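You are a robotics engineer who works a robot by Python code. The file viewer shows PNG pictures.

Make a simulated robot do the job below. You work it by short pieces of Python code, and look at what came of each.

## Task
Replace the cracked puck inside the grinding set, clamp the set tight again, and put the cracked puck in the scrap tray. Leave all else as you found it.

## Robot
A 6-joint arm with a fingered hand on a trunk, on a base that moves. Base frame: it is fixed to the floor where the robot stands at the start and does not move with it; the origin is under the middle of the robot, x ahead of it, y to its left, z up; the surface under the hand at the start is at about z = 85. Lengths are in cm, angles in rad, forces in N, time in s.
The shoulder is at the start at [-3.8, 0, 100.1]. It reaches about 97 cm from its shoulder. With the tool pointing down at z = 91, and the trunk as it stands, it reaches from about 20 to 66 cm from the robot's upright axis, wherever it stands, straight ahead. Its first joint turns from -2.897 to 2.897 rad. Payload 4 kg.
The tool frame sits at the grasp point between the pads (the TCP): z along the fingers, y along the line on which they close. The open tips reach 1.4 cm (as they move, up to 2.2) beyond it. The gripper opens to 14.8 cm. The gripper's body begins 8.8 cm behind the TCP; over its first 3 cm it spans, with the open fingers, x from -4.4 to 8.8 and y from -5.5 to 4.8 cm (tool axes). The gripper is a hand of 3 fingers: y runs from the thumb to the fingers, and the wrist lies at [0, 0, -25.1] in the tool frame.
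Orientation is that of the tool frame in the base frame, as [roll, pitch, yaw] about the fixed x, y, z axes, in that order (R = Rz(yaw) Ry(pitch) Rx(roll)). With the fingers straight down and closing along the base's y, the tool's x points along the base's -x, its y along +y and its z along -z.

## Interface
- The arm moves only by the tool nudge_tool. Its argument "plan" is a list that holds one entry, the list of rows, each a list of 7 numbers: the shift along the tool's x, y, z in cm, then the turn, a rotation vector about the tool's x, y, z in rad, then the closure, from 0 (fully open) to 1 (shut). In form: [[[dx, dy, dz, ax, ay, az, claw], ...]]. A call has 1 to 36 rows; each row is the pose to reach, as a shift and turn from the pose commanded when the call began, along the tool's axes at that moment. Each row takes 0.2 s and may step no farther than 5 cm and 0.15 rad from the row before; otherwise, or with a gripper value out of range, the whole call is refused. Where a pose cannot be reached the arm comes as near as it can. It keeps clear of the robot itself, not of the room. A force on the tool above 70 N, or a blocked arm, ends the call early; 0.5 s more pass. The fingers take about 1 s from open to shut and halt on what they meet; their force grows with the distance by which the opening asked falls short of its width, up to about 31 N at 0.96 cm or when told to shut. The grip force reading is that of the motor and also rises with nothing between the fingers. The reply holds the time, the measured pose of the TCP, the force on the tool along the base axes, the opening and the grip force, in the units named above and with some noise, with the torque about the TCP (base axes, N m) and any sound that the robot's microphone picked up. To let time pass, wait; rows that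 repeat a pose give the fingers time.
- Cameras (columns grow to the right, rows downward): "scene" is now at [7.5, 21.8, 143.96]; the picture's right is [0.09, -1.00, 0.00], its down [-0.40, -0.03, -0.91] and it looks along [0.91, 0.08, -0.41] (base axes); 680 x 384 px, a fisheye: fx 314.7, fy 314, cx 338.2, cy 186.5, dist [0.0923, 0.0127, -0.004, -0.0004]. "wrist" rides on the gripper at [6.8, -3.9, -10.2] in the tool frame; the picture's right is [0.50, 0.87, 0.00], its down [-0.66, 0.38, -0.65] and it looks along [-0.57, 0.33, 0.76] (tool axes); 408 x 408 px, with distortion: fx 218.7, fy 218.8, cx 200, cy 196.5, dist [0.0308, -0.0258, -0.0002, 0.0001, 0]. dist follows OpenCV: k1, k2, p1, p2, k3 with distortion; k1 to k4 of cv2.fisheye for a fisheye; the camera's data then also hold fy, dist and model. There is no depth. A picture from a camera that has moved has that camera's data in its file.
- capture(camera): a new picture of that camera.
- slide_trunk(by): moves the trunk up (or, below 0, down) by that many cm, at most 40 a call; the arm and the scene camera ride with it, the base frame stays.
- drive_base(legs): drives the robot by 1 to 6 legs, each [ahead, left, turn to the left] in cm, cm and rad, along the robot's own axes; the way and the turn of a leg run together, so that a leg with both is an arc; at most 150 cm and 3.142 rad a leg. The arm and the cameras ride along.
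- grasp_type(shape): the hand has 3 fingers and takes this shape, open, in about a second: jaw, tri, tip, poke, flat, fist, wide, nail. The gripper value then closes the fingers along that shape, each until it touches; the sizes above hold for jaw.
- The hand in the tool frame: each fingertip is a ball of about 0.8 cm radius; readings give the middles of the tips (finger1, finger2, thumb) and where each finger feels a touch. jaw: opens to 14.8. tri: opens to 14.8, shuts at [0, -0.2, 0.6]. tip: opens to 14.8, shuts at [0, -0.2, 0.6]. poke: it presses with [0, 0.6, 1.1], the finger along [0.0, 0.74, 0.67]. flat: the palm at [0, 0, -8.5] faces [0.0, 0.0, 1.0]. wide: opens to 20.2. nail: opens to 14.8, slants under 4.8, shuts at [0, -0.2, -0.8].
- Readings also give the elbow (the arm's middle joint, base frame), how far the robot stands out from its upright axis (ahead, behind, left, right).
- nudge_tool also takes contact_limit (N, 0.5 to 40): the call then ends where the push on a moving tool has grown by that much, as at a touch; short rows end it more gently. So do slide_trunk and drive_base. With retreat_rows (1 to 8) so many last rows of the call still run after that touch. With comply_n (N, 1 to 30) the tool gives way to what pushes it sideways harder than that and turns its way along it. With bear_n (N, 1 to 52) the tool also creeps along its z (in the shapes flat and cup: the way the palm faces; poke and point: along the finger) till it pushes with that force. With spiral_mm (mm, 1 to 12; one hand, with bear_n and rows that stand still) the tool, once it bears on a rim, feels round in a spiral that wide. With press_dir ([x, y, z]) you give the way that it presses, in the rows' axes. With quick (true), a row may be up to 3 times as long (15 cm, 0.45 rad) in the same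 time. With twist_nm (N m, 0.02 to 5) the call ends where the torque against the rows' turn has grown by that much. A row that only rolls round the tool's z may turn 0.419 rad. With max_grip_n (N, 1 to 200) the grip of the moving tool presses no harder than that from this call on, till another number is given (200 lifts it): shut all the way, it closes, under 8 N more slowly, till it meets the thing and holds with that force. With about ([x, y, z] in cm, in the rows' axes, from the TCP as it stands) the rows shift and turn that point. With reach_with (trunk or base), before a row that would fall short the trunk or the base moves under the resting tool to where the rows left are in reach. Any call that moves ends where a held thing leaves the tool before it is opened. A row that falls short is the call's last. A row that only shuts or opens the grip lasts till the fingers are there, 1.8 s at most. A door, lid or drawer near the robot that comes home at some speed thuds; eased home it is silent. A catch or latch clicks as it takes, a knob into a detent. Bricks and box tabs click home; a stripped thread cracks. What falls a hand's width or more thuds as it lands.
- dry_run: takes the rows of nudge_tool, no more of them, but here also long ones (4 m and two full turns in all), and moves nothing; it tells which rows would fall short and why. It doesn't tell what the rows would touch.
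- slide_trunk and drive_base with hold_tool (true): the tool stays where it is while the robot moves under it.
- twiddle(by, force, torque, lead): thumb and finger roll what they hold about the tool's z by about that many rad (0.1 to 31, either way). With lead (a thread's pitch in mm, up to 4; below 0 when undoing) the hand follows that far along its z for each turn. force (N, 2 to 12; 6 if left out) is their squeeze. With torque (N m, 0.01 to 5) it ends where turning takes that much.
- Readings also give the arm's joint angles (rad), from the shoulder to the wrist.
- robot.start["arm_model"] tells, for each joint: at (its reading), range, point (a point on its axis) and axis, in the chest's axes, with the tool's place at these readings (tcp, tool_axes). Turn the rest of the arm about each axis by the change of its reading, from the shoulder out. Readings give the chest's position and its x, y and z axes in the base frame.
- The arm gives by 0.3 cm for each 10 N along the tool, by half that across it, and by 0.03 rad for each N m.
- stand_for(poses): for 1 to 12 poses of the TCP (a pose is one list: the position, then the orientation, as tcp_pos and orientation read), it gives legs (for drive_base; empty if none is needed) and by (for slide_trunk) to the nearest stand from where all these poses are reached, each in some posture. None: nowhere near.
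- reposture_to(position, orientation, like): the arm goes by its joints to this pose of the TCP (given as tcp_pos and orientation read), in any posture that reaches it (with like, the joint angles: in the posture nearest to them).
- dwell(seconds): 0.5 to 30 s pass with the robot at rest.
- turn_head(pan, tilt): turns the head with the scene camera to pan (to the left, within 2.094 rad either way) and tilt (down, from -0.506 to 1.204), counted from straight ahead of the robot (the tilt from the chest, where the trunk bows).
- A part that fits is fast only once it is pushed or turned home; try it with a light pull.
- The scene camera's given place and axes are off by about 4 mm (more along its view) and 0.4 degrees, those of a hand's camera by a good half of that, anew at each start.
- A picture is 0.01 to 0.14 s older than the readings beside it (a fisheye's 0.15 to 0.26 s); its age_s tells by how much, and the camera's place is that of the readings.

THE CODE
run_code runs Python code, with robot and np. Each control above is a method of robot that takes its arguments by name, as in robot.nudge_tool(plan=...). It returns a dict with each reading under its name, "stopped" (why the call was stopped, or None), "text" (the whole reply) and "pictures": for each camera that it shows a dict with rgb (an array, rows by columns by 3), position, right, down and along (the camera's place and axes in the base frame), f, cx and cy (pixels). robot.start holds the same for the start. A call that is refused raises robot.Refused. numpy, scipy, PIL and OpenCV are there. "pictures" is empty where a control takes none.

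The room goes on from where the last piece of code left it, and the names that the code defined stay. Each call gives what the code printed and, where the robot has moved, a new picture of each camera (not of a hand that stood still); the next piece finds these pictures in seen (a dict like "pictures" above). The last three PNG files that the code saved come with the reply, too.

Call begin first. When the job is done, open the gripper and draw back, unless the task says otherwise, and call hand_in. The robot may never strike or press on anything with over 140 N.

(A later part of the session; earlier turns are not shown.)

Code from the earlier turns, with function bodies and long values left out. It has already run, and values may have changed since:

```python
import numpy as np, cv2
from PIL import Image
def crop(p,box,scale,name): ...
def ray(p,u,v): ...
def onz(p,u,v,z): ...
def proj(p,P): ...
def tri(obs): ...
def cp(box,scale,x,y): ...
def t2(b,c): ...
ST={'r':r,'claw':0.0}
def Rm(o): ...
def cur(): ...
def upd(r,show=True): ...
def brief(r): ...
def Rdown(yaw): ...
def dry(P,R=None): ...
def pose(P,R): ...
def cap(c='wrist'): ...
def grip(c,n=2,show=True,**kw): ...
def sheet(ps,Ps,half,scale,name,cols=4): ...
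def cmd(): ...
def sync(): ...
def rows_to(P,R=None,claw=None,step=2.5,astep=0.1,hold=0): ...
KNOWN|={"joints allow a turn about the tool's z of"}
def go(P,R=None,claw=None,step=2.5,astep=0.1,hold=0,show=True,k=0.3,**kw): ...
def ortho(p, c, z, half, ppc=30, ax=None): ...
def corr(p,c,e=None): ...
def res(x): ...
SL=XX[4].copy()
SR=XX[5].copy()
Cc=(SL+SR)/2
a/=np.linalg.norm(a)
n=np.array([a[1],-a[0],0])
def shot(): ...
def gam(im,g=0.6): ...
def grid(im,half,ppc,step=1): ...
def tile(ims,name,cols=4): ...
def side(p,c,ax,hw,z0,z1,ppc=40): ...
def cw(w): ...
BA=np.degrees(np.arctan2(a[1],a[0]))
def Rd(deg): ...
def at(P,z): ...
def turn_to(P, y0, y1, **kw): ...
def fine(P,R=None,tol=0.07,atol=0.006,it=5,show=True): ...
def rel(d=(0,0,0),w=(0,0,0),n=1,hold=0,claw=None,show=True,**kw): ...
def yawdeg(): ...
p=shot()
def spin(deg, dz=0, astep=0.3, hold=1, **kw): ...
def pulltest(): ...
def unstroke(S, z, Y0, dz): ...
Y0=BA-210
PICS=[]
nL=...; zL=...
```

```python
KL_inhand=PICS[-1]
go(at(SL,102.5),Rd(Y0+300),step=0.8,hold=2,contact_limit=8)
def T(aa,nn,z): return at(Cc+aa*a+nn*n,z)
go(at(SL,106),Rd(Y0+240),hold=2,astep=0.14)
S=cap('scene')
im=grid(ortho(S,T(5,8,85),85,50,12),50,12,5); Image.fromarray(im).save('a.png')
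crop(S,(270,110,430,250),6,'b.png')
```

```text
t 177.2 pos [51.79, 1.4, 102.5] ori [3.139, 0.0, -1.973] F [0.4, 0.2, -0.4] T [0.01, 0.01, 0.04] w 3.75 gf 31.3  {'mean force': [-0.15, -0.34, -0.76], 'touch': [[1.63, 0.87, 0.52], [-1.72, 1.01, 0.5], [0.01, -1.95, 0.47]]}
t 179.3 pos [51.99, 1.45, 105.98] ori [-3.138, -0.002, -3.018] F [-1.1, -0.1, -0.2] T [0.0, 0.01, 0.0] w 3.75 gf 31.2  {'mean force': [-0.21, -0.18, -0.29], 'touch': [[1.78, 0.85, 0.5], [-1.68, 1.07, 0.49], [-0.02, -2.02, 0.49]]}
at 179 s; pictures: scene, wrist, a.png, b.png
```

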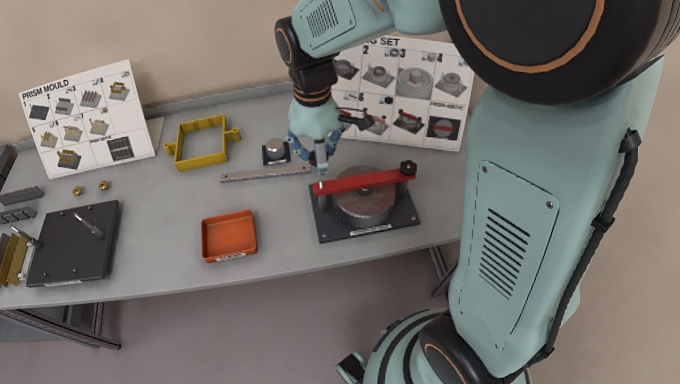

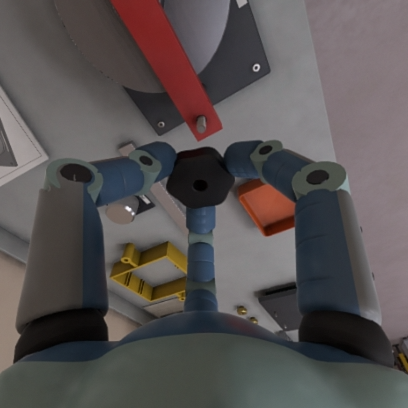

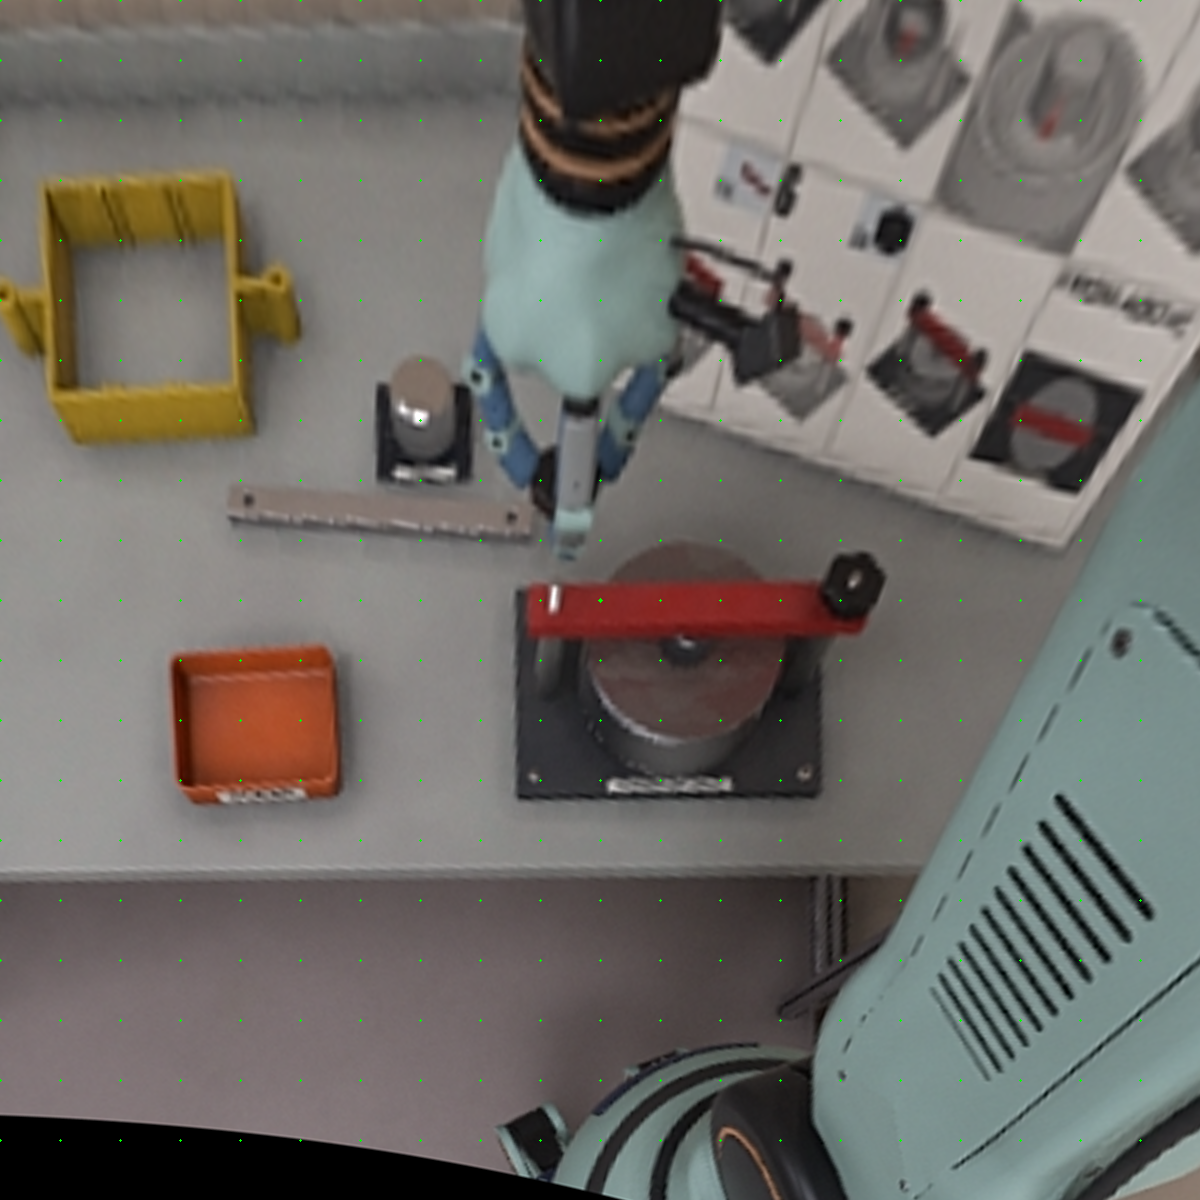

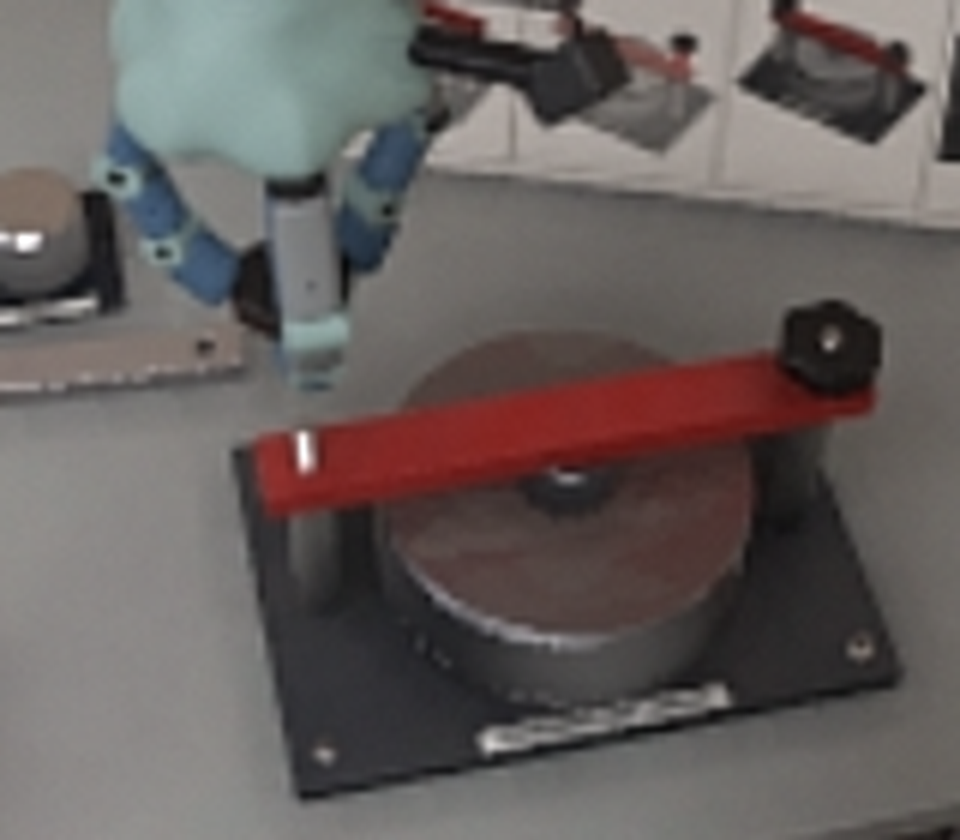

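```python
KLp=T(21,5,87); YK=BA-30
go(at(KLp,104),Rd(YK),astep=0.14)
go(at(KLp,89),hold=1)
r=go(at(KLp,86.3),step=0.25,contact_limit=3)
print(r['text'])
p=shot(); crop(p,(100,90,300,290),5,'a.png')
```

```text
t 181.4 pos [60.87, 9.52, 103.78] ori [-3.141, -0.001, 2.221] F [0.5, 0.5, -0.7] T [0.0, -0.01, 0.0] w 3.75 gf 31.1  {'touch': [[1.69, 0.92, 0.38], [-1.73, 1.05, 0.39], [-0.02, -1.93, 0.54]]}
t 183.1 pos [60.91, 9.65, 88.89] ori [3.14, 0.0, 2.216] F [-0.5, 0.4, 0.0] T [-0.01, -0.03, 0.01] w 3.75 gf 30.6  {'touch': [[1.73, 0.98, 0.48], [-1.71, 0.99, 0.45], [0.05, -1.95, 0.42]]}
t 185.9 pos [60.63, 9.65, 86.61] ori [3.14, 0.0, 2.216] F [-0.7, 0.4, 0.2] T [-0.04, -0.02, 0.04] w 3.76 gf 30.8 STOP:stopped in row 11: the force on the tool changed by as much as was asked; the commanded pose now lies on the row's line, as far along as the tool got {'touch': [[1.66, 0.93, 0.51], [-1.74, 0.92, 0.51], [-0.04, -1.97, 0.52]], 'stopped in row 11': "the force on the tool changed by as much as was asked; the commanded pose now lies on the row's line, as far along as the tool got"}
time_s: 185.9
tcp_pos: [60.63, 9.65, 86.61]
orientation: [3.14, 0.0, 2.216]
ft_force: [-0.7, 0.4, 0.2]
wrist_torque: [-0.04, -0.02, 0.04]
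grip_width: 3.76
grip_force: 30.8
shape: tip
fingertips: [[2.13, 1.14, 0.43], [-2.07, 1.21, 0.54], [-0.07, -2.55, 0.44]]
touch: [[1.66, 0.93, 0.51], [-1.74, 0.92, 0.51], [-0.04, -1.97, 0.52]]
joint angles: [-0.11, 0.604, 0.0, 1.801, -0.021, 0.606, -0.518]
elbow: [37.91, 7.08, 138.19]
joints allow a turn about the tool's z of: [3.491, -2.443]
trunk travel left (down, up): [-27.7, 4.0]
robot x, y, heading: [12.76, 4.16, -0.002]
stands out: [54.4, 27.6, 35.5, 26.0]
chest position: [7.28, 3.93, 113.18]
chest axes: [[0.9916, 0.0015, -0.1297], [-0.0015, 1.0, 0.0], [0.1297, 0.0002, 0.9916]]
head pan, tilt: [-0.6, 0.948]
stopped in row 11: the force on the tool changed by as much as was asked; the commanded pose now lies on the row's line, as far along as the tool got
at 186 s; pictures: scene, wrist, a.png
```

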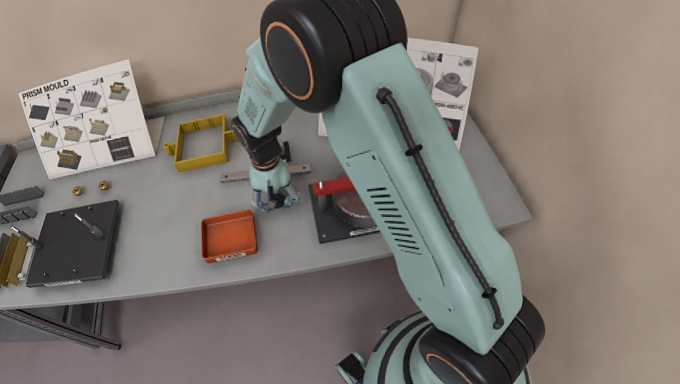

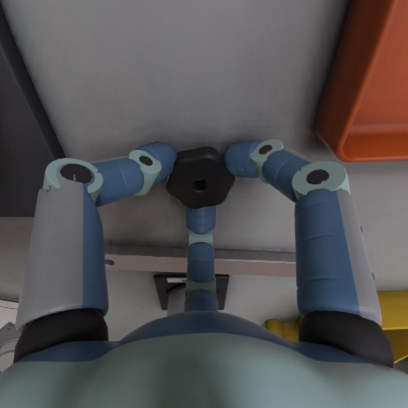

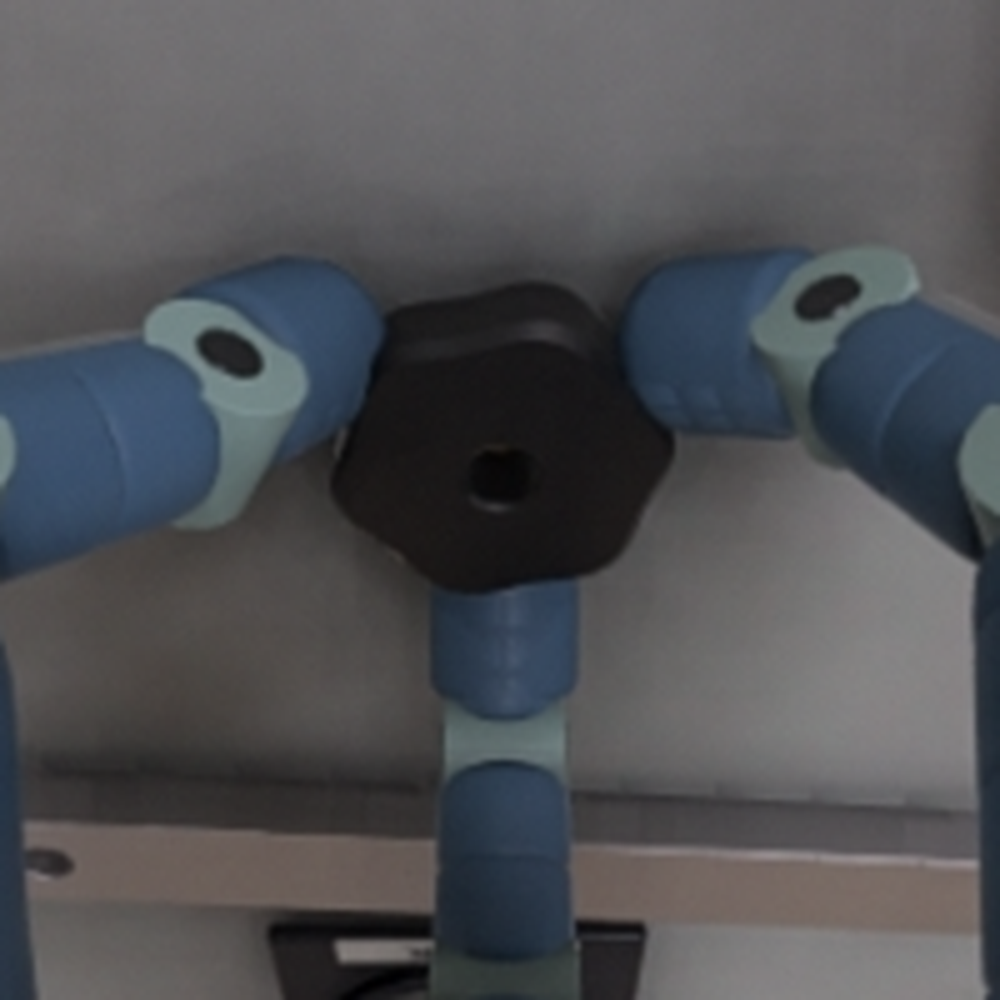

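```python
KLp=cur()[0].copy()
grip(cw(5.4),n=2)
go(at(KLp,90),step=1,hold=1); p1=shot()
go(at(KLp,104)); 
crop(p1,(100,70,300,270),4,'a.png')
go(at(SR,104),Rd(YK))
turn_to(at(SR,102),YK,Y0)
print(ST['r']["joints allow a turn about the tool's z of"])
go(at(SR,99.5),hold=1)
go(at(SR,97.85),step=0.6,hold=2,contact_limit=5)
p=shot(); crop(p,(100,90,300,290),4,'b.png')
```

```text
t 187.1 pos [60.64, 9.65, 86.59] ori [3.14, 0.0, 2.216] F [-0.5, 0.5, 0.2] T [0.01, 0.0, 0.02] w 5.44 gf 0.1  {'mean force': [-0.19, -0.14, 0.63]}
t 188.5 pos [60.65, 9.6, 90.3] ori [-3.14, 0.001, 2.221] F [0.3, 0.9, -0.7] T [-0.02, 0.01, -0.03] w 5.41 gf 0.1  
t 190.2 pos [60.85, 9.65, 104.31] ori [-3.14, 0.001, 2.221] F [0.1, -0.2, -0.7] T [0.02, -0.01, -0.01] w 5.41 gf 0.0  
t 193.3 pos [44.19, -17.17, 104.0] ori [3.141, -0.002, 2.224] F [0.6, -0.9, -0.5] T [0.0, -0.02, 0.01] w 5.41 gf 0.1  
t 199.1 pos [43.98, -16.91, 101.98] ori [-3.141, 0.003, -0.921] F [-0.4, -0.9, 0.1] T [-0.02, -0.03, 0.0] w 5.41 gf 0.1  
[1.047, -4.712]
t 199.9 pos [44.15, -17.07, 99.69] ori [3.141, -0.001, -0.921] F [0.7, -0.7, 0.0] T [0.01, -0.01, -0.01] w 5.41 gf 0.1  
t 201.2 pos [44.21, -17.0, 97.8] ori [-3.141, -0.001, -0.921] F [0.0, 0.0, 0.4] T [-0.02, 0.01, -0.01] w 5.41 gf 0.0  {'mean force': [0.08, -0.09, -0.17]}
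at 201 s; pictures: scene, wrist, a.png, b.png
```

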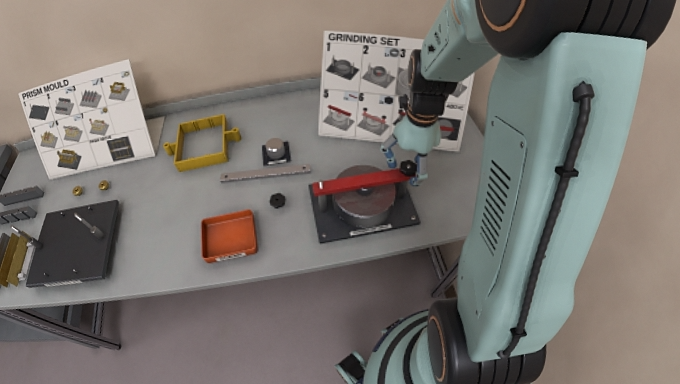

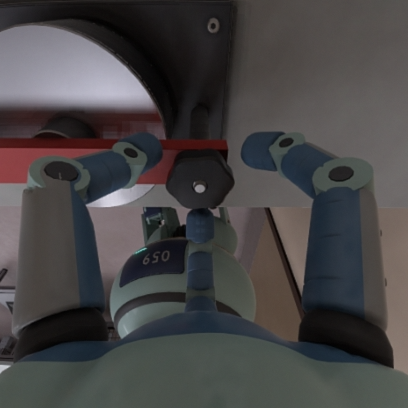

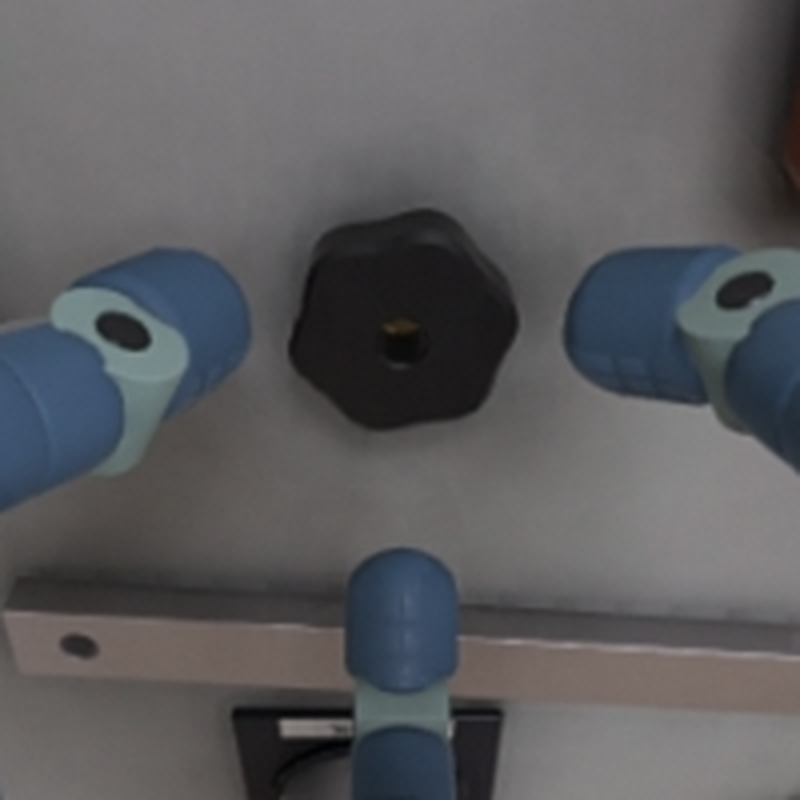

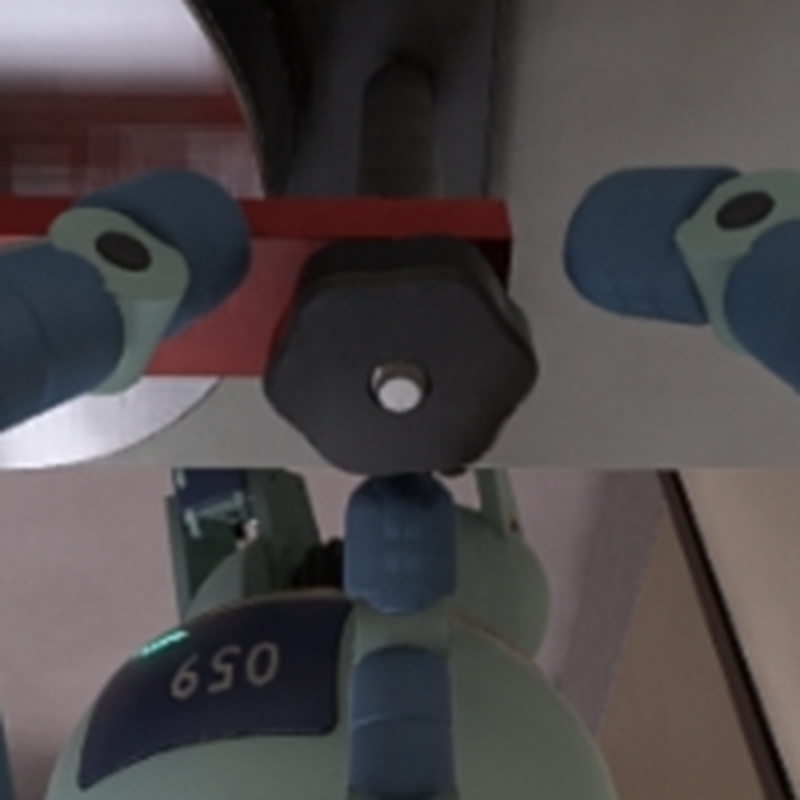

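```python
PR0=p
def unstroke(S,z,Y0,dz,D=240):
    grip(cw(5.2),show=False)
    go(at(S,z+0.1),Rd(Y0+D),show=False)
    spin(-D,astep=0.4)
    go(at(S,z),Rd(Y0),hold=1,show=False)
    r=grip(1,n=2,show=False); zg=r['tcp_pos'][2]
    r=spin(D,dz=dz,hold=2,twist_nm=0.6)
    print('grip z',zg,'w',r['grip_width'],'end',r['tcp_pos'],r.get('mean force'),r['wrist_torque'],r['stopped'],[k for k in r if k not in KNOWN])
    res=pulltest(); print('  pull',res); return res[0]
grip(1,n=3)
for i in range(3):
    r=rel(w=(0,0,-0.05),n=1,show=False); print(round(yawdeg(),1),r['wrist_torque'],r['ft_force'])
r=spin(240-np.degrees(0.15),dz=0.08,hold=2,twist_nm=0.6); brief(r)
zR=97.95; PICS=[shot()]; nR=1
for i in range(4):
    free=unstroke(SR,zR,Y0,0.085); zR+=0.085; nR+=1
    PICS.append(shot())
    if free: break
print(nR,free)
tile([gam(np.array(Image.fromarray(p['rgb']).crop((150,125,250,225)).resize((400,400),Image.LANCZOS))) for p in PICS],'a.png',3)
```

```text
t 202.8 pos [44.36, -17.04, 97.73] ori [-3.141, -0.001, -0.923] F [1.4, 0.8, 1.2] T [-0.01, 0.02, -0.03] w 3.39 gf 30.9  {'mean force': [0.37, 0.64, 0.28], 'touch': [[1.68, 0.8, 0.56], [-1.71, 1.09, 0.53], [-0.06, -1.85, 0.6]]}
-140.4 [-0.01, -0.01, -0.03] [0.0, 0.1, -0.1]
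-137.6 [0.0, 0.02, -0.03] [1.7, 0.7, 0.2]
-134.5 [0.0, -0.03, -0.03] [0.0, -0.4, 0.4]
t 207.9 pos [44.09, -17.14, 97.83] ori [-3.141, -0.002, -3.016] F [-1.7, -1.7, 0.4] T [-0.02, -0.03, -0.04] w 3.48 gf 31.2  {'mean force': [-3.05, -1.64, 0.04], 'touch': [[1.66, 0.88, 0.56], [-1.76, 1.08, 0.49], [-0.04, -1.9, 0.45]]}
grip z 97.95 w 3.62 end [44.18, -16.96, 97.93] [-0.23, 0.82, 0.11] [-0.03, 0.02, -0.04] None ['mean force', 'touch']
  pull (False, -5.54, np.float64(97.97))
grip z 98.01 w 3.52 end [44.25, -17.05, 98.08] [0.17, 0.12, -0.22] [-0.01, 0.0, -0.02] None ['mean force', 'touch']
  pull (False, -7.85, np.float64(98.11))
grip z 98.03 w 3.51 end [44.24, -17.01, 98.16] [0.21, -2.65, -0.05] [-0.02, 0.01, 0.0] None ['mean force', 'touch']
  pull (False, -8.79, np.float64(98.2))
grip z 98.13 w 3.56 end [44.19, -17.0, 98.35] [-0.04, -3.17, 0.1] [-0.06, -0.01, -0.01] None ['mean force', 'touch']
  pull (True, -2.43, np.float64(99.3))
5 True
at 257 s; pictures: scene, wrist, a.png
```

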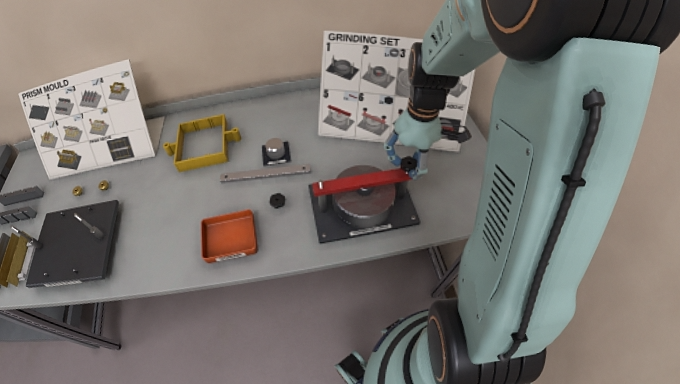

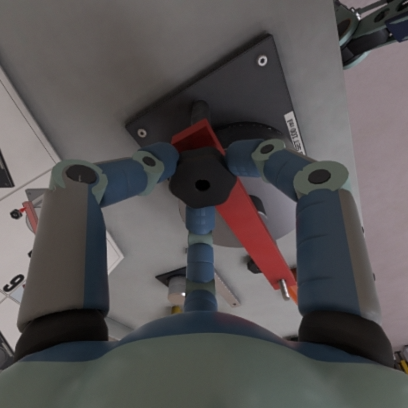

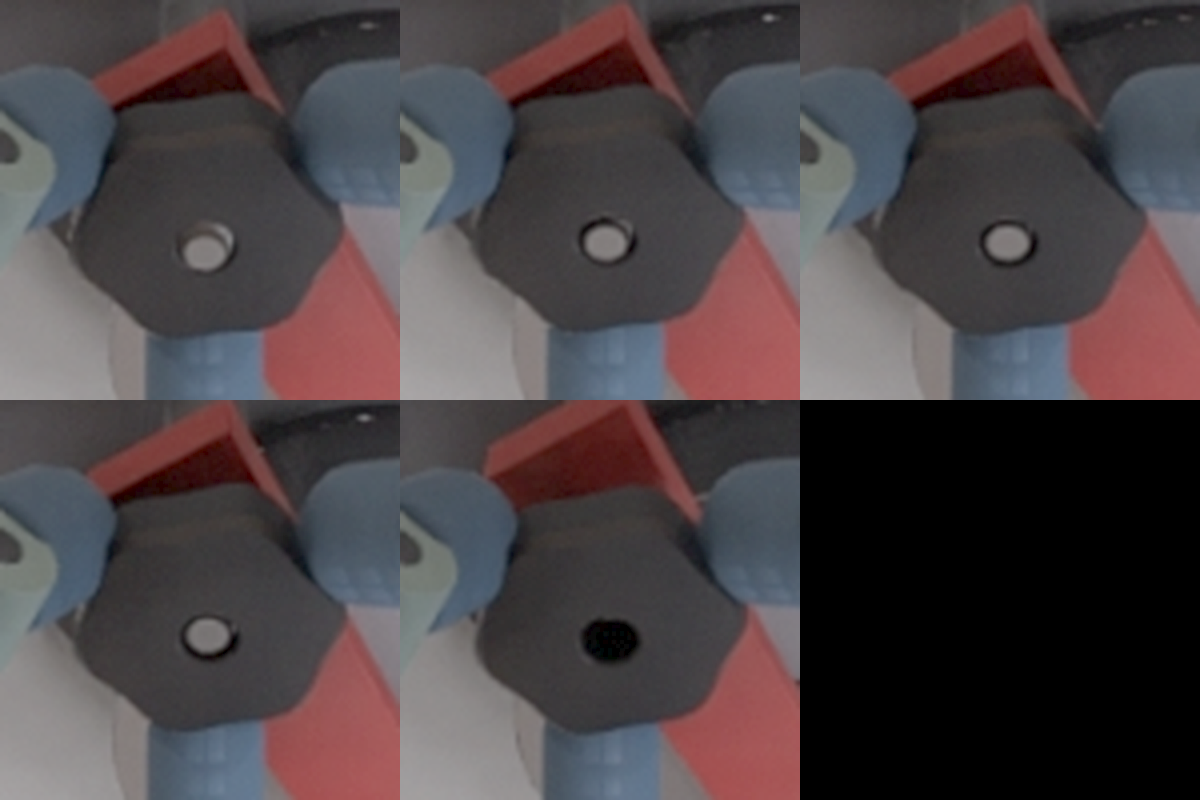

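```python
KR_inhand=PICS[-1]
r=go(at(SR+np.array([0.05,-0.05,0]),102.5),Rd(Y0+240),step=0.6,hold=2,contact_limit=8)
assert not r['stopped']
go(at(SR,105),Rd(YK),astep=0.14)
KRp=T(21,-6,87)
go(at(KRp,105))
go(at(KRp,88),hold=1)
r=go(at(KRp,86.0),step=0.2,contact_limit=3)
KRp=cur()[0].copy()
assert r['stopped']
grip(cw(5.4),n=2)
go(at(KRp,90),step=1,hold=1); p1=shot()
go(at(KRp,104)); 
crop(p1,(100,70,300,270),4,'a.png')
```

```text
t 258.5 pos [44.22, -17.07, 102.49] ori [-3.141, 0.001, -3.017] F [0.0, -0.5, -0.9] T [0.01, -0.02, -0.01] w 3.57 gf 30.8  {'mean force': [-0.13, -0.08, -0.3], 'touch': [[1.88, 1.02, 0.49], [-1.82, 1.05, 0.43], [-0.03, -1.97, 0.51]]}
t 260.5 pos [44.21, -17.1, 104.94] ori [-3.139, 0.004, 2.216] F [0.0, -0.2, -0.7] T [-0.02, -0.05, 0.03] w 3.57 gf 31.2  {'touch': [[1.78, 1.01, 0.49], [-1.8, 1.0, 0.52], [0.01, -1.88, 0.55]]}
t 263.6 pos [50.62, 14.05, 104.99] ori [-3.14, -0.002, 2.222] F [0.1, 0.1, -1.0] T [0.02, -0.04, -0.02] w 3.56 gf 30.8  {'touch': [[1.8, 0.91, 0.61], [-1.71, 0.94, 0.39], [-0.05, -1.94, 0.54]]}
t 265.5 pos [50.51, 13.86, 88.08] ori [3.141, -0.004, 2.222] F [-0.7, 0.8, -0.1] T [-0.02, 0.0, -0.04] w 3.56 gf 31.4  {'touch': [[1.77, 0.89, 0.51], [-1.7, 0.92, 0.34], [0.02, -1.95, 0.5]]}
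t 267.7 pos [50.64, 14.05, 86.81] ori [3.141, -0.004, 2.222] F [0.6, 0.4, 0.6] T [0.0, 0.0, -0.03] w 3.58 gf 31.1 STOP:stopped in row 8: the force on the tool changed by as much as was asked; the commanded pose now lies on the row's line, as far along as the tool got {'touch': [[1.76, 0.96, 0.54], [-1.66, 0.84, 0.4], [0.01, -2.03, 0.43]], 'stopped in row 8': "the force on the tool changed by as much as was asked; the commanded pose now lies on the row's line, as far along as the tool got"}
t 269.0 pos [50.64, 14.04, 86.79] ori [3.141, -0.004, 2.222] F [-0.4, 0.4, -0.3] T [0.02, -0.02, -0.04] w 5.49 gf 0.2  {'mean force': [-0.01, 0.18, 0.57]}
t 270.2 pos [50.68, 13.95, 90.07] ori [3.139, 0.006, 2.218] F [-0.3, 1.0, 0.4] T [0.0, 0.0, 0.0] w 5.5 gf 0.0  
t 271.9 pos [50.4, 14.03, 103.98] ori [3.137, 0.007, 2.219] F [0.1, 0.0, 0.1] T [-0.01, 0.0, 0.0] w 5.5 gf 0.0
at 272 s; pictures: scene, wrist, a.png
```

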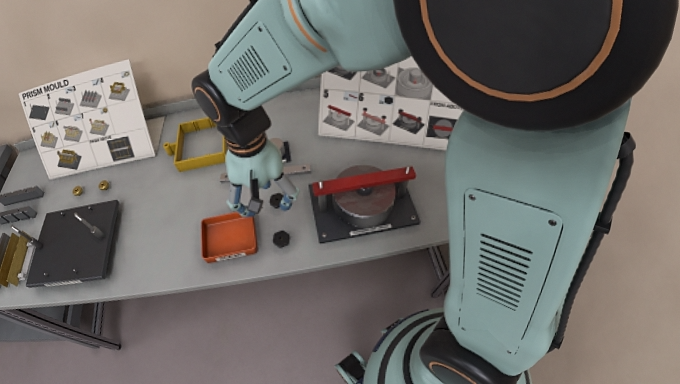

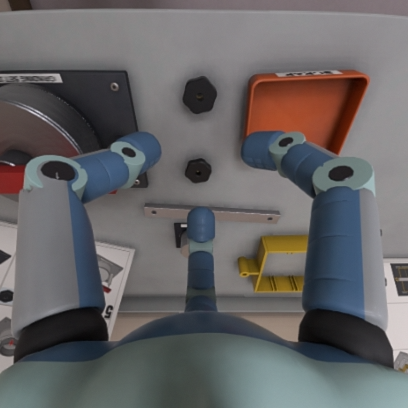

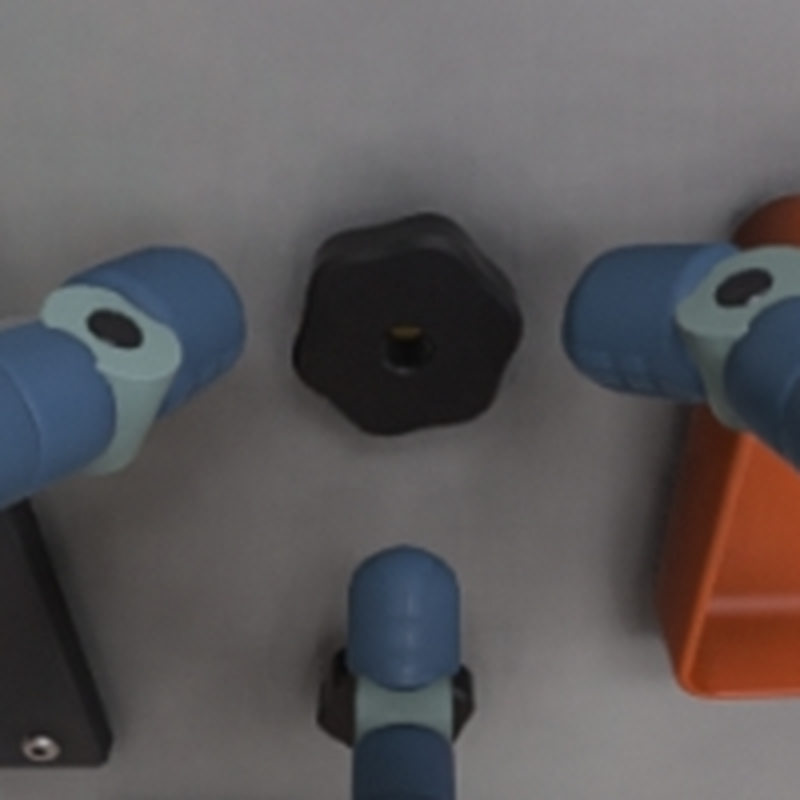

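```python
go(at(KRp,107))
upd(robot.grasp_type(shape='jaw')); ST['claw']=0
YB=BA-90
go(T(0,0.75,106),Rd(YB),claw=cw(8.4),astep=0.14,hold=2)
PB0=shot()
go(T(0,0.75,99),hold=1)
go(T(0,0.75,95.8),step=0.7,hold=2,contact_limit=5)
PB1=shot(); crop(PB1,(0,0,408,408),2.5,'a.png'); crop(PB0,(0,0,408,408),2.5,'b.png')
```

```text
t 272.9 pos [50.65, 14.02, 107.0] ori [-3.141, 0.004, 2.213] F [0.4, 0.3, -0.2] T [-0.02, -0.02, 0.0] w 5.5 gf 0.1  
t 273.8 pos [50.64, 14.02, 106.99] ori [-3.141, 0.002, 2.216] F [-0.6, -0.2, 0.2] T [-0.01, -0.01, -0.01] w 13.97 gf 0.1  
t 276.2 pos [48.73, -8.01, 106.0] ori [-3.135, 0.001, 1.174] F [0.4, 0.6, 0.1] T [0.01, 0.0, -0.01] w 8.37 gf 0.0  {'mean force': [0.29, -0.76, -0.24]}
t 277.2 pos [48.82, -8.26, 98.85] ori [-3.133, 0.006, 1.173] F [-0.6, 0.6, -1.2] T [0.01, 0.0, 0.03] w 8.37 gf 0.0  
t 279.0 pos [48.67, -8.3, 95.88] ori [3.141, 0.0, 1.168] F [-0.4, 0.6, 0.2] T [-0.04, -0.03, -0.01] w 8.37 gf 0.1  {'mean force': [-0.17, -0.07, -0.12]}
at 279 s; pictures: scene, wrist, a.png, b.png
```

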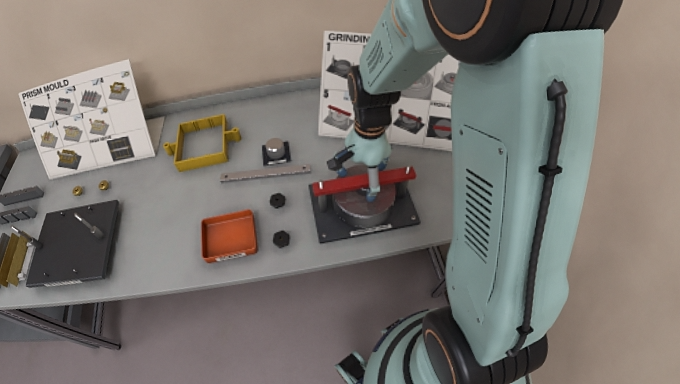

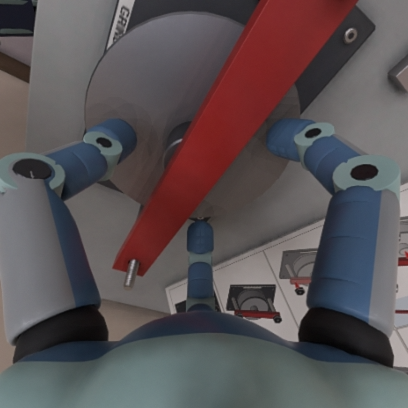

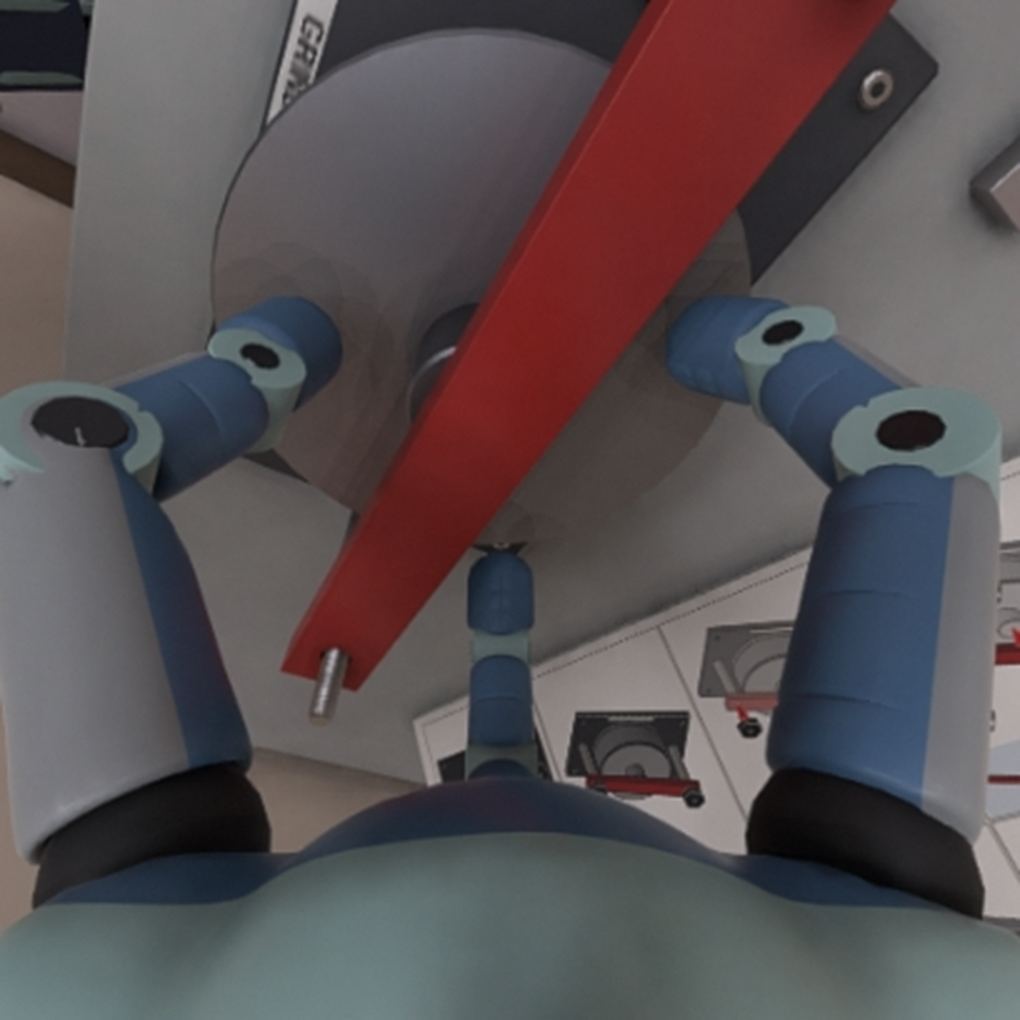

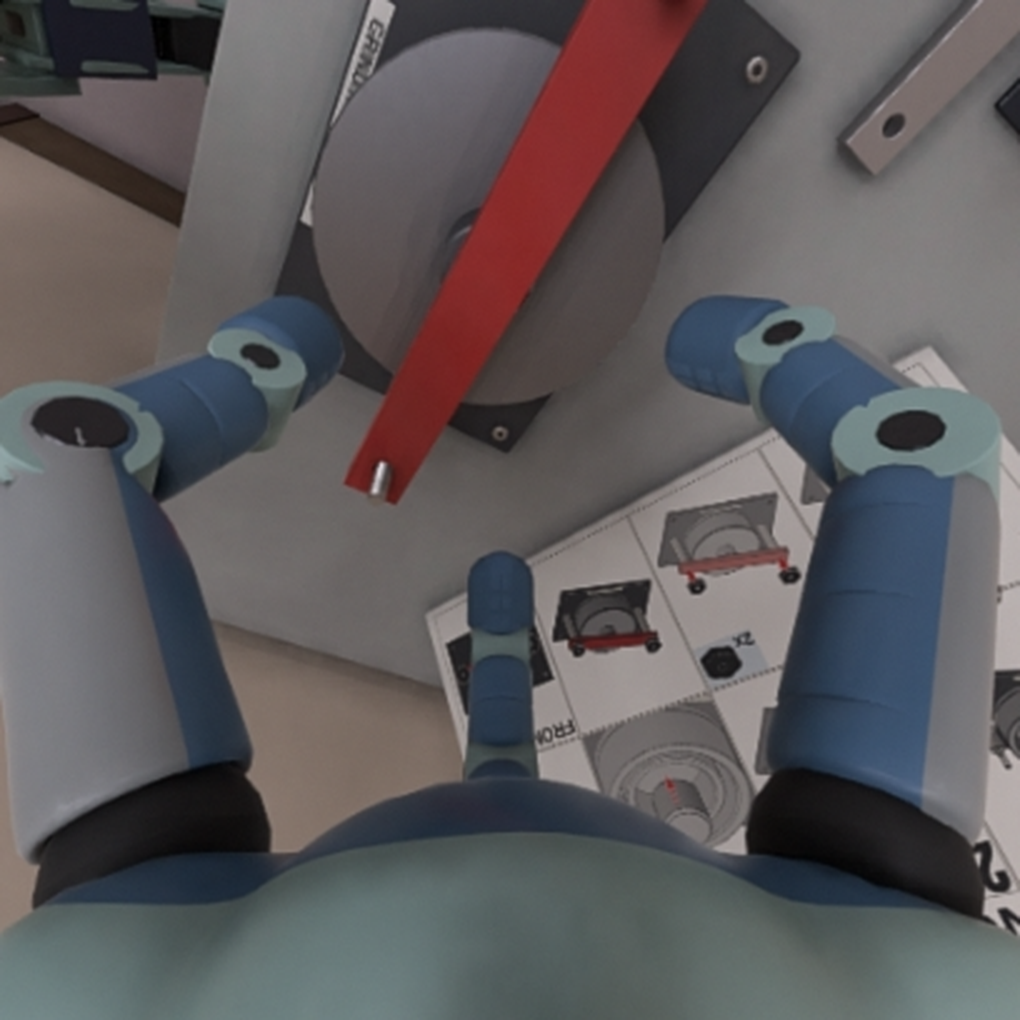

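```python
go(T(0,0.75,95.75),hold=1)
r=grip(cw(4.0),n=2); print(r['fingertips'])
r=grip(1,n=3); print(r['fingertips'])
PB2=shot(); crop(PB2,(0,0,408,408),2.5,'a.png')
```

```text
t 279.8 pos [48.51, -8.07, 95.69] ori [3.141, 0.0, 1.168] F [-0.3, -0.1, 0.2] T [0.02, -0.01, 0.0] w 8.37 gf 0.0  
t 281.5 pos [48.63, -8.15, 95.84] ori [-3.141, 0.0, 1.168] F [0.7, -1.2, 2.3] T [0.0, 0.01, 0.01] w 3.71 gf 2.4  {'mean force': [0.23, -0.07, 0.6], 'touch': [[1.72, 0.57, 0.47], [-1.76, 0.65, 0.48], [0.13, -2.23, 0.58]]}
[[1.71, 1.17, 0.37], [-1.79, 1.33, 0.34], [-0.01, -2.72, 0.55]]
t 282.6 pos [48.66, -8.15, 95.79] ori [-3.14, 0.0, 1.168] F [1.8, -0.4, 0.6] T [0.0, 0.06, -0.01] w 3.42 gf 26.8  {'mean force': [1.4, -0.71, 1.23], 'touch': [[0.88, 0.62, 0.2], [-1.03, 0.62, 0.18], [0.01, -2.17, 0.59]]}
[[0.9, 1.14, 0.17], [-1.04, 1.12, 0.04], [0.09, -2.57, 0.46]]
at 283 s; pictures: scene, wrist, a.png
```

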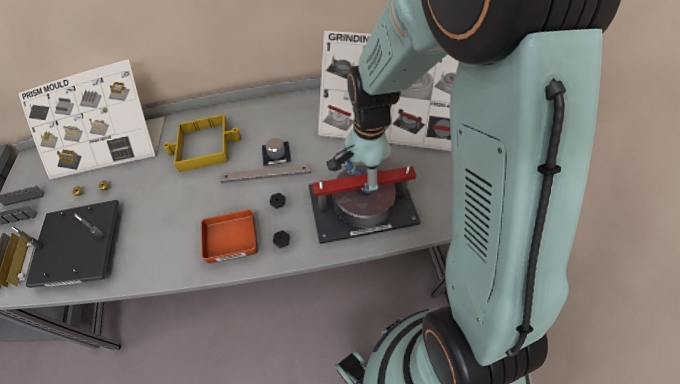

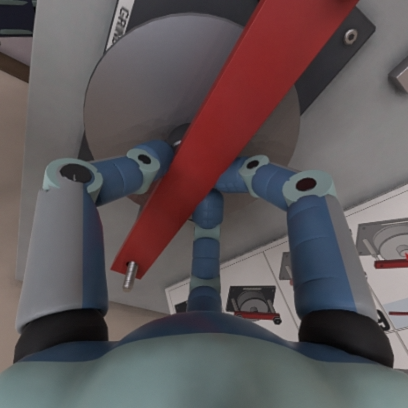

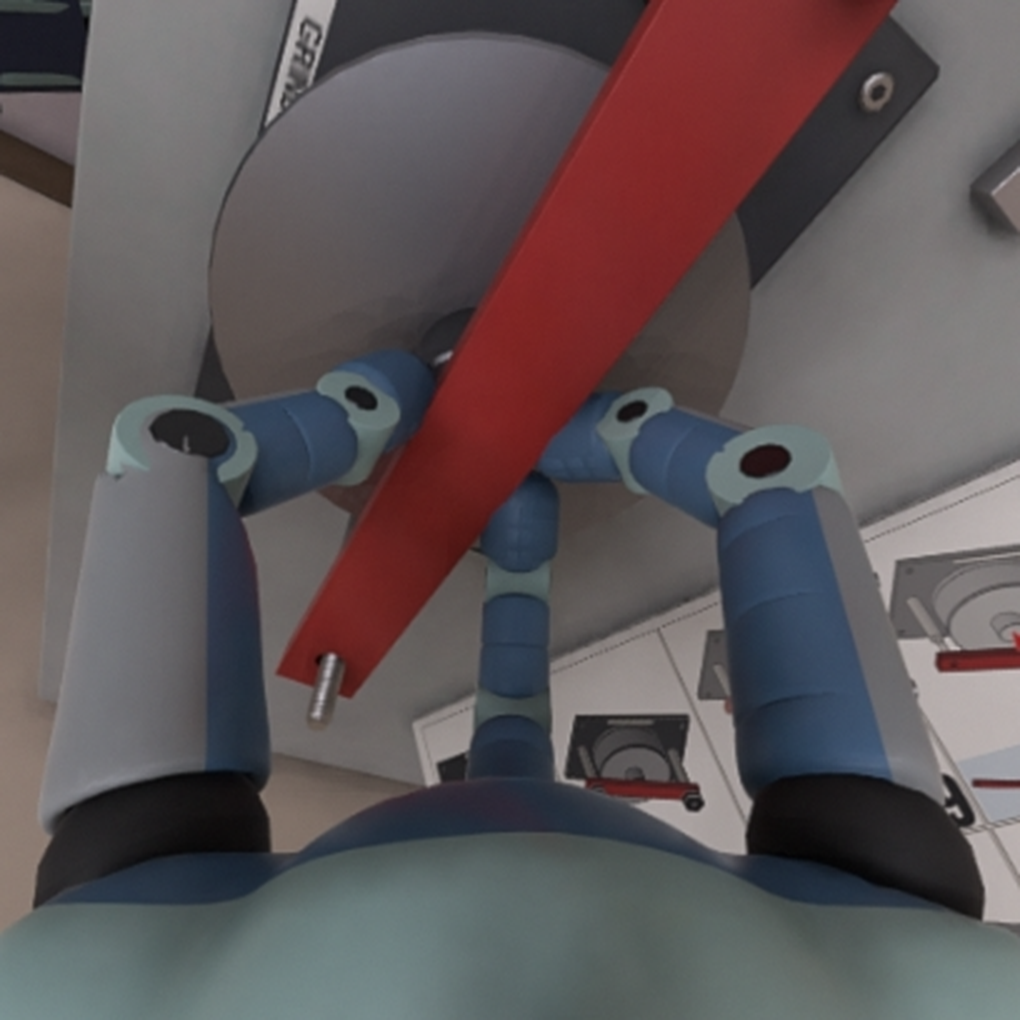

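```python
grip(cw(7.0),n=2)
go(T(0,0.65,95.45),hold=2,contact_limit=5)
r=grip(1,n=4,max_grip_n=14); print(r['fingertips'])
r=upd(robot.dwell(seconds=1.0)); print(r['fingertips'])
PB2=shot(); crop(PB2,(0,0,408,408),2.5,'a.png')
```

```text
t 284.2 pos [48.78, -7.99, 95.7] ori [-3.141, 0.001, 1.167] F [0.0, 0.2, -0.3] T [-0.04, 0.01, 0.0] w 7.01 gf 0.0  {'mean force': [0.62, -0.41, 0.55]}
t 285.0 pos [48.63, -7.92, 95.45] ori [-3.139, 0.001, 1.167] F [0.3, 0.2, 0.4] T [-0.03, -0.03, -0.01] w 7.01 gf 0.1  {'mean force': [-0.06, -0.12, -0.42]}
t 288.3 pos [48.8, -8.17, 95.62] ori [-3.141, 0.002, 1.167] F [1.9, -6.2, 3.5] T [-0.04, 0.1, -0.02] w 3.28 gf 11.7  {'mean force': [1.02, -1.55, 1.04], 'touch': [[1.37, 0.53, 0.26], [-1.04, 0.74, 1.07], [-0.03, -2.42, 0.79]]}
[[1.43, 1.08, 0.29], [-1.01, 1.12, 0.63], [0.03, -2.71, 0.52]]
t 289.3 pos [48.83, -8.17, 95.63] ori [-3.141, 0.002, 1.167] F [2.5, -6.7, 4.0] T [-0.03, 0.1, -0.02] w 3.29 gf 14.3  {'mean force': [3.27, -5.78, 3.74], 'touch': [[1.38, 0.51, 0.35], [-1.01, 0.58, 1.13], [0.04, -2.44, 0.65]]}
[[1.43, 1.08, 0.29], [-1.01, 1.12, 0.63], [0.03, -2.71, 0.52]]
at 289 s; pictures: scene, wrist, a.png
```

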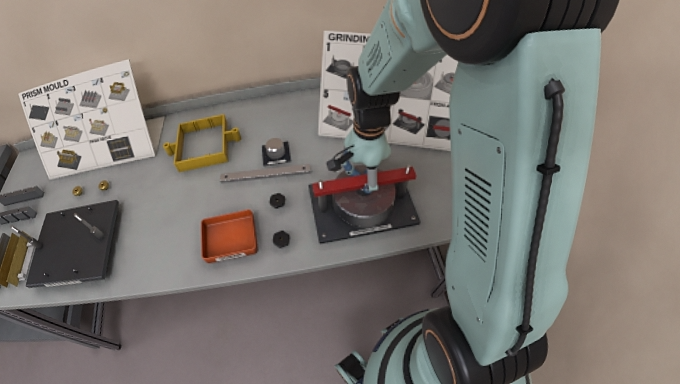

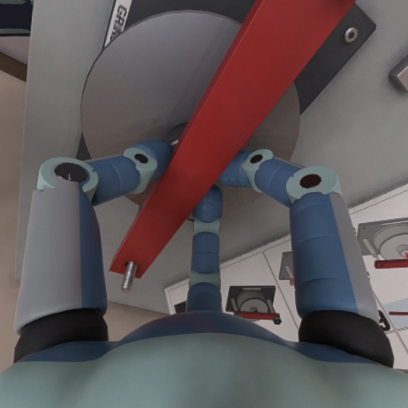

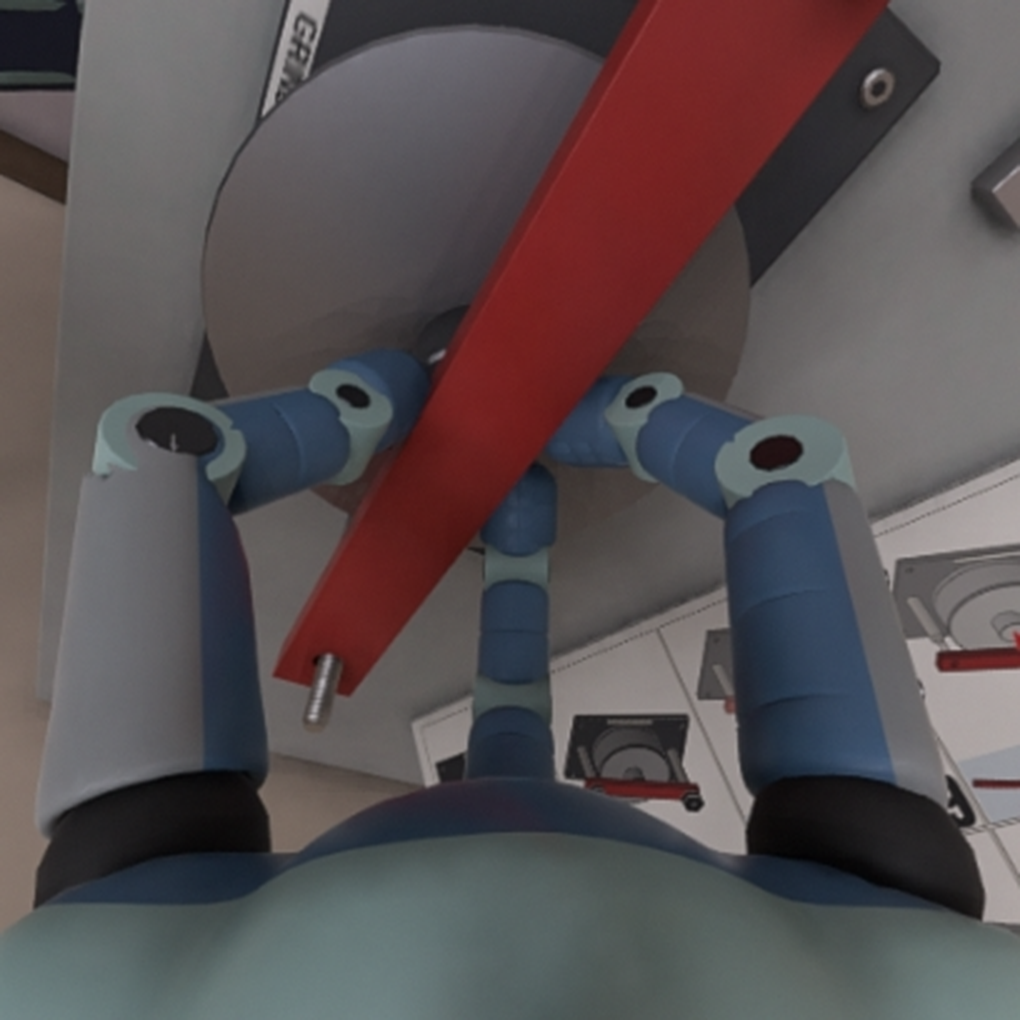

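```python
grip(cw(7.0),n=2)
sync(); go(T(0,0.7,104))
upd(robot.grasp_type(shape='tip')); ST['claw']=0
go(T(0,0.7,99),Rd(YB),claw=cw(7.5),hold=3)
go(T(0,0.7,95.75),step=0.7,hold=2,contact_limit=5)
r=grip(1,n=4,max_grip_n=18); print(r['fingertips'])
r=upd(robot.dwell(seconds=1.0)); print(r['fingertips'])
PB2=shot(); crop(PB2,(0,0,408,408),2.5,'a.png')
```

```text
t 292.2 pos [48.94, -8.2, 95.72] ori [-3.141, 0.001, 1.167] F [0.2, 0.0, -0.2] T [0.0, -0.01, -0.02] w 7.06 gf 0.0  {'mean force': [0.6, -0.27, 0.24]}
t 293.5 pos [48.2, -7.92, 103.83] ori [3.136, 0.001, 1.176] F [0.1, 0.2, 0.4] T [0.02, -0.01, 0.01] w 7.06 gf 0.0  
t 294.4 pos [48.2, -7.93, 103.8] ori [3.138, 0.001, 1.176] F [0.2, 0.9, 0.4] T [0.02, 0.01, -0.01] w 14.22 gf 0.1  
t 295.9 pos [48.33, -7.92, 98.82] ori [3.138, 0.001, 1.176] F [0.3, -1.3, -0.5] T [0.01, 0.01, 0.01] w 7.79 gf 0.0  {'mean force': [-0.34, -0.14, -0.21]}
t 297.7 pos [48.64, -8.0, 95.58] ori [3.137, 0.001, 1.169] F [-0.5, -0.3, 0.6] T [0.02, 0.01, 0.03] w 7.43 gf 0.2  {'mean force': [0.3, 0.4, -0.22]}
t 301.4 pos [48.69, -8.07, 95.57] ori [3.137, 0.001, 1.17] F [2.7, -3.7, 2.3] T [-0.02, 0.05, 0.01] w 3.39 gf 5.4  {'mean force': [1.29, -1.34, 0.58], 'touch': [[1.89, 0.64, 0.4], [-0.93, 0.6, 0.77], [0.13, -2.64, 0.99]]}
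[[1.94, 1.32, 0.45], [-1.15, 1.11, 0.71], [-0.01, -2.91, 0.63]]
t 302.4 pos [48.7, -8.1, 95.61] ori [3.137, 0.001, 1.17] F [2.9, -5.0, 2.3] T [0.01, 0.06, -0.01] w 3.27 gf 7.9  {'mean force': [3.1, -4.05, 2.57], 'touch': [[1.8, 0.68, 0.36], [-0.88, 0.63, 0.89], [0.02, -2.52, 0.88]]}
[[1.8, 1.23, 0.42], [-0.96, 1.12, 0.72], [-0.03, -2.83, 0.52]]
at 302 s; pictures: scene, wrist, a.png
```

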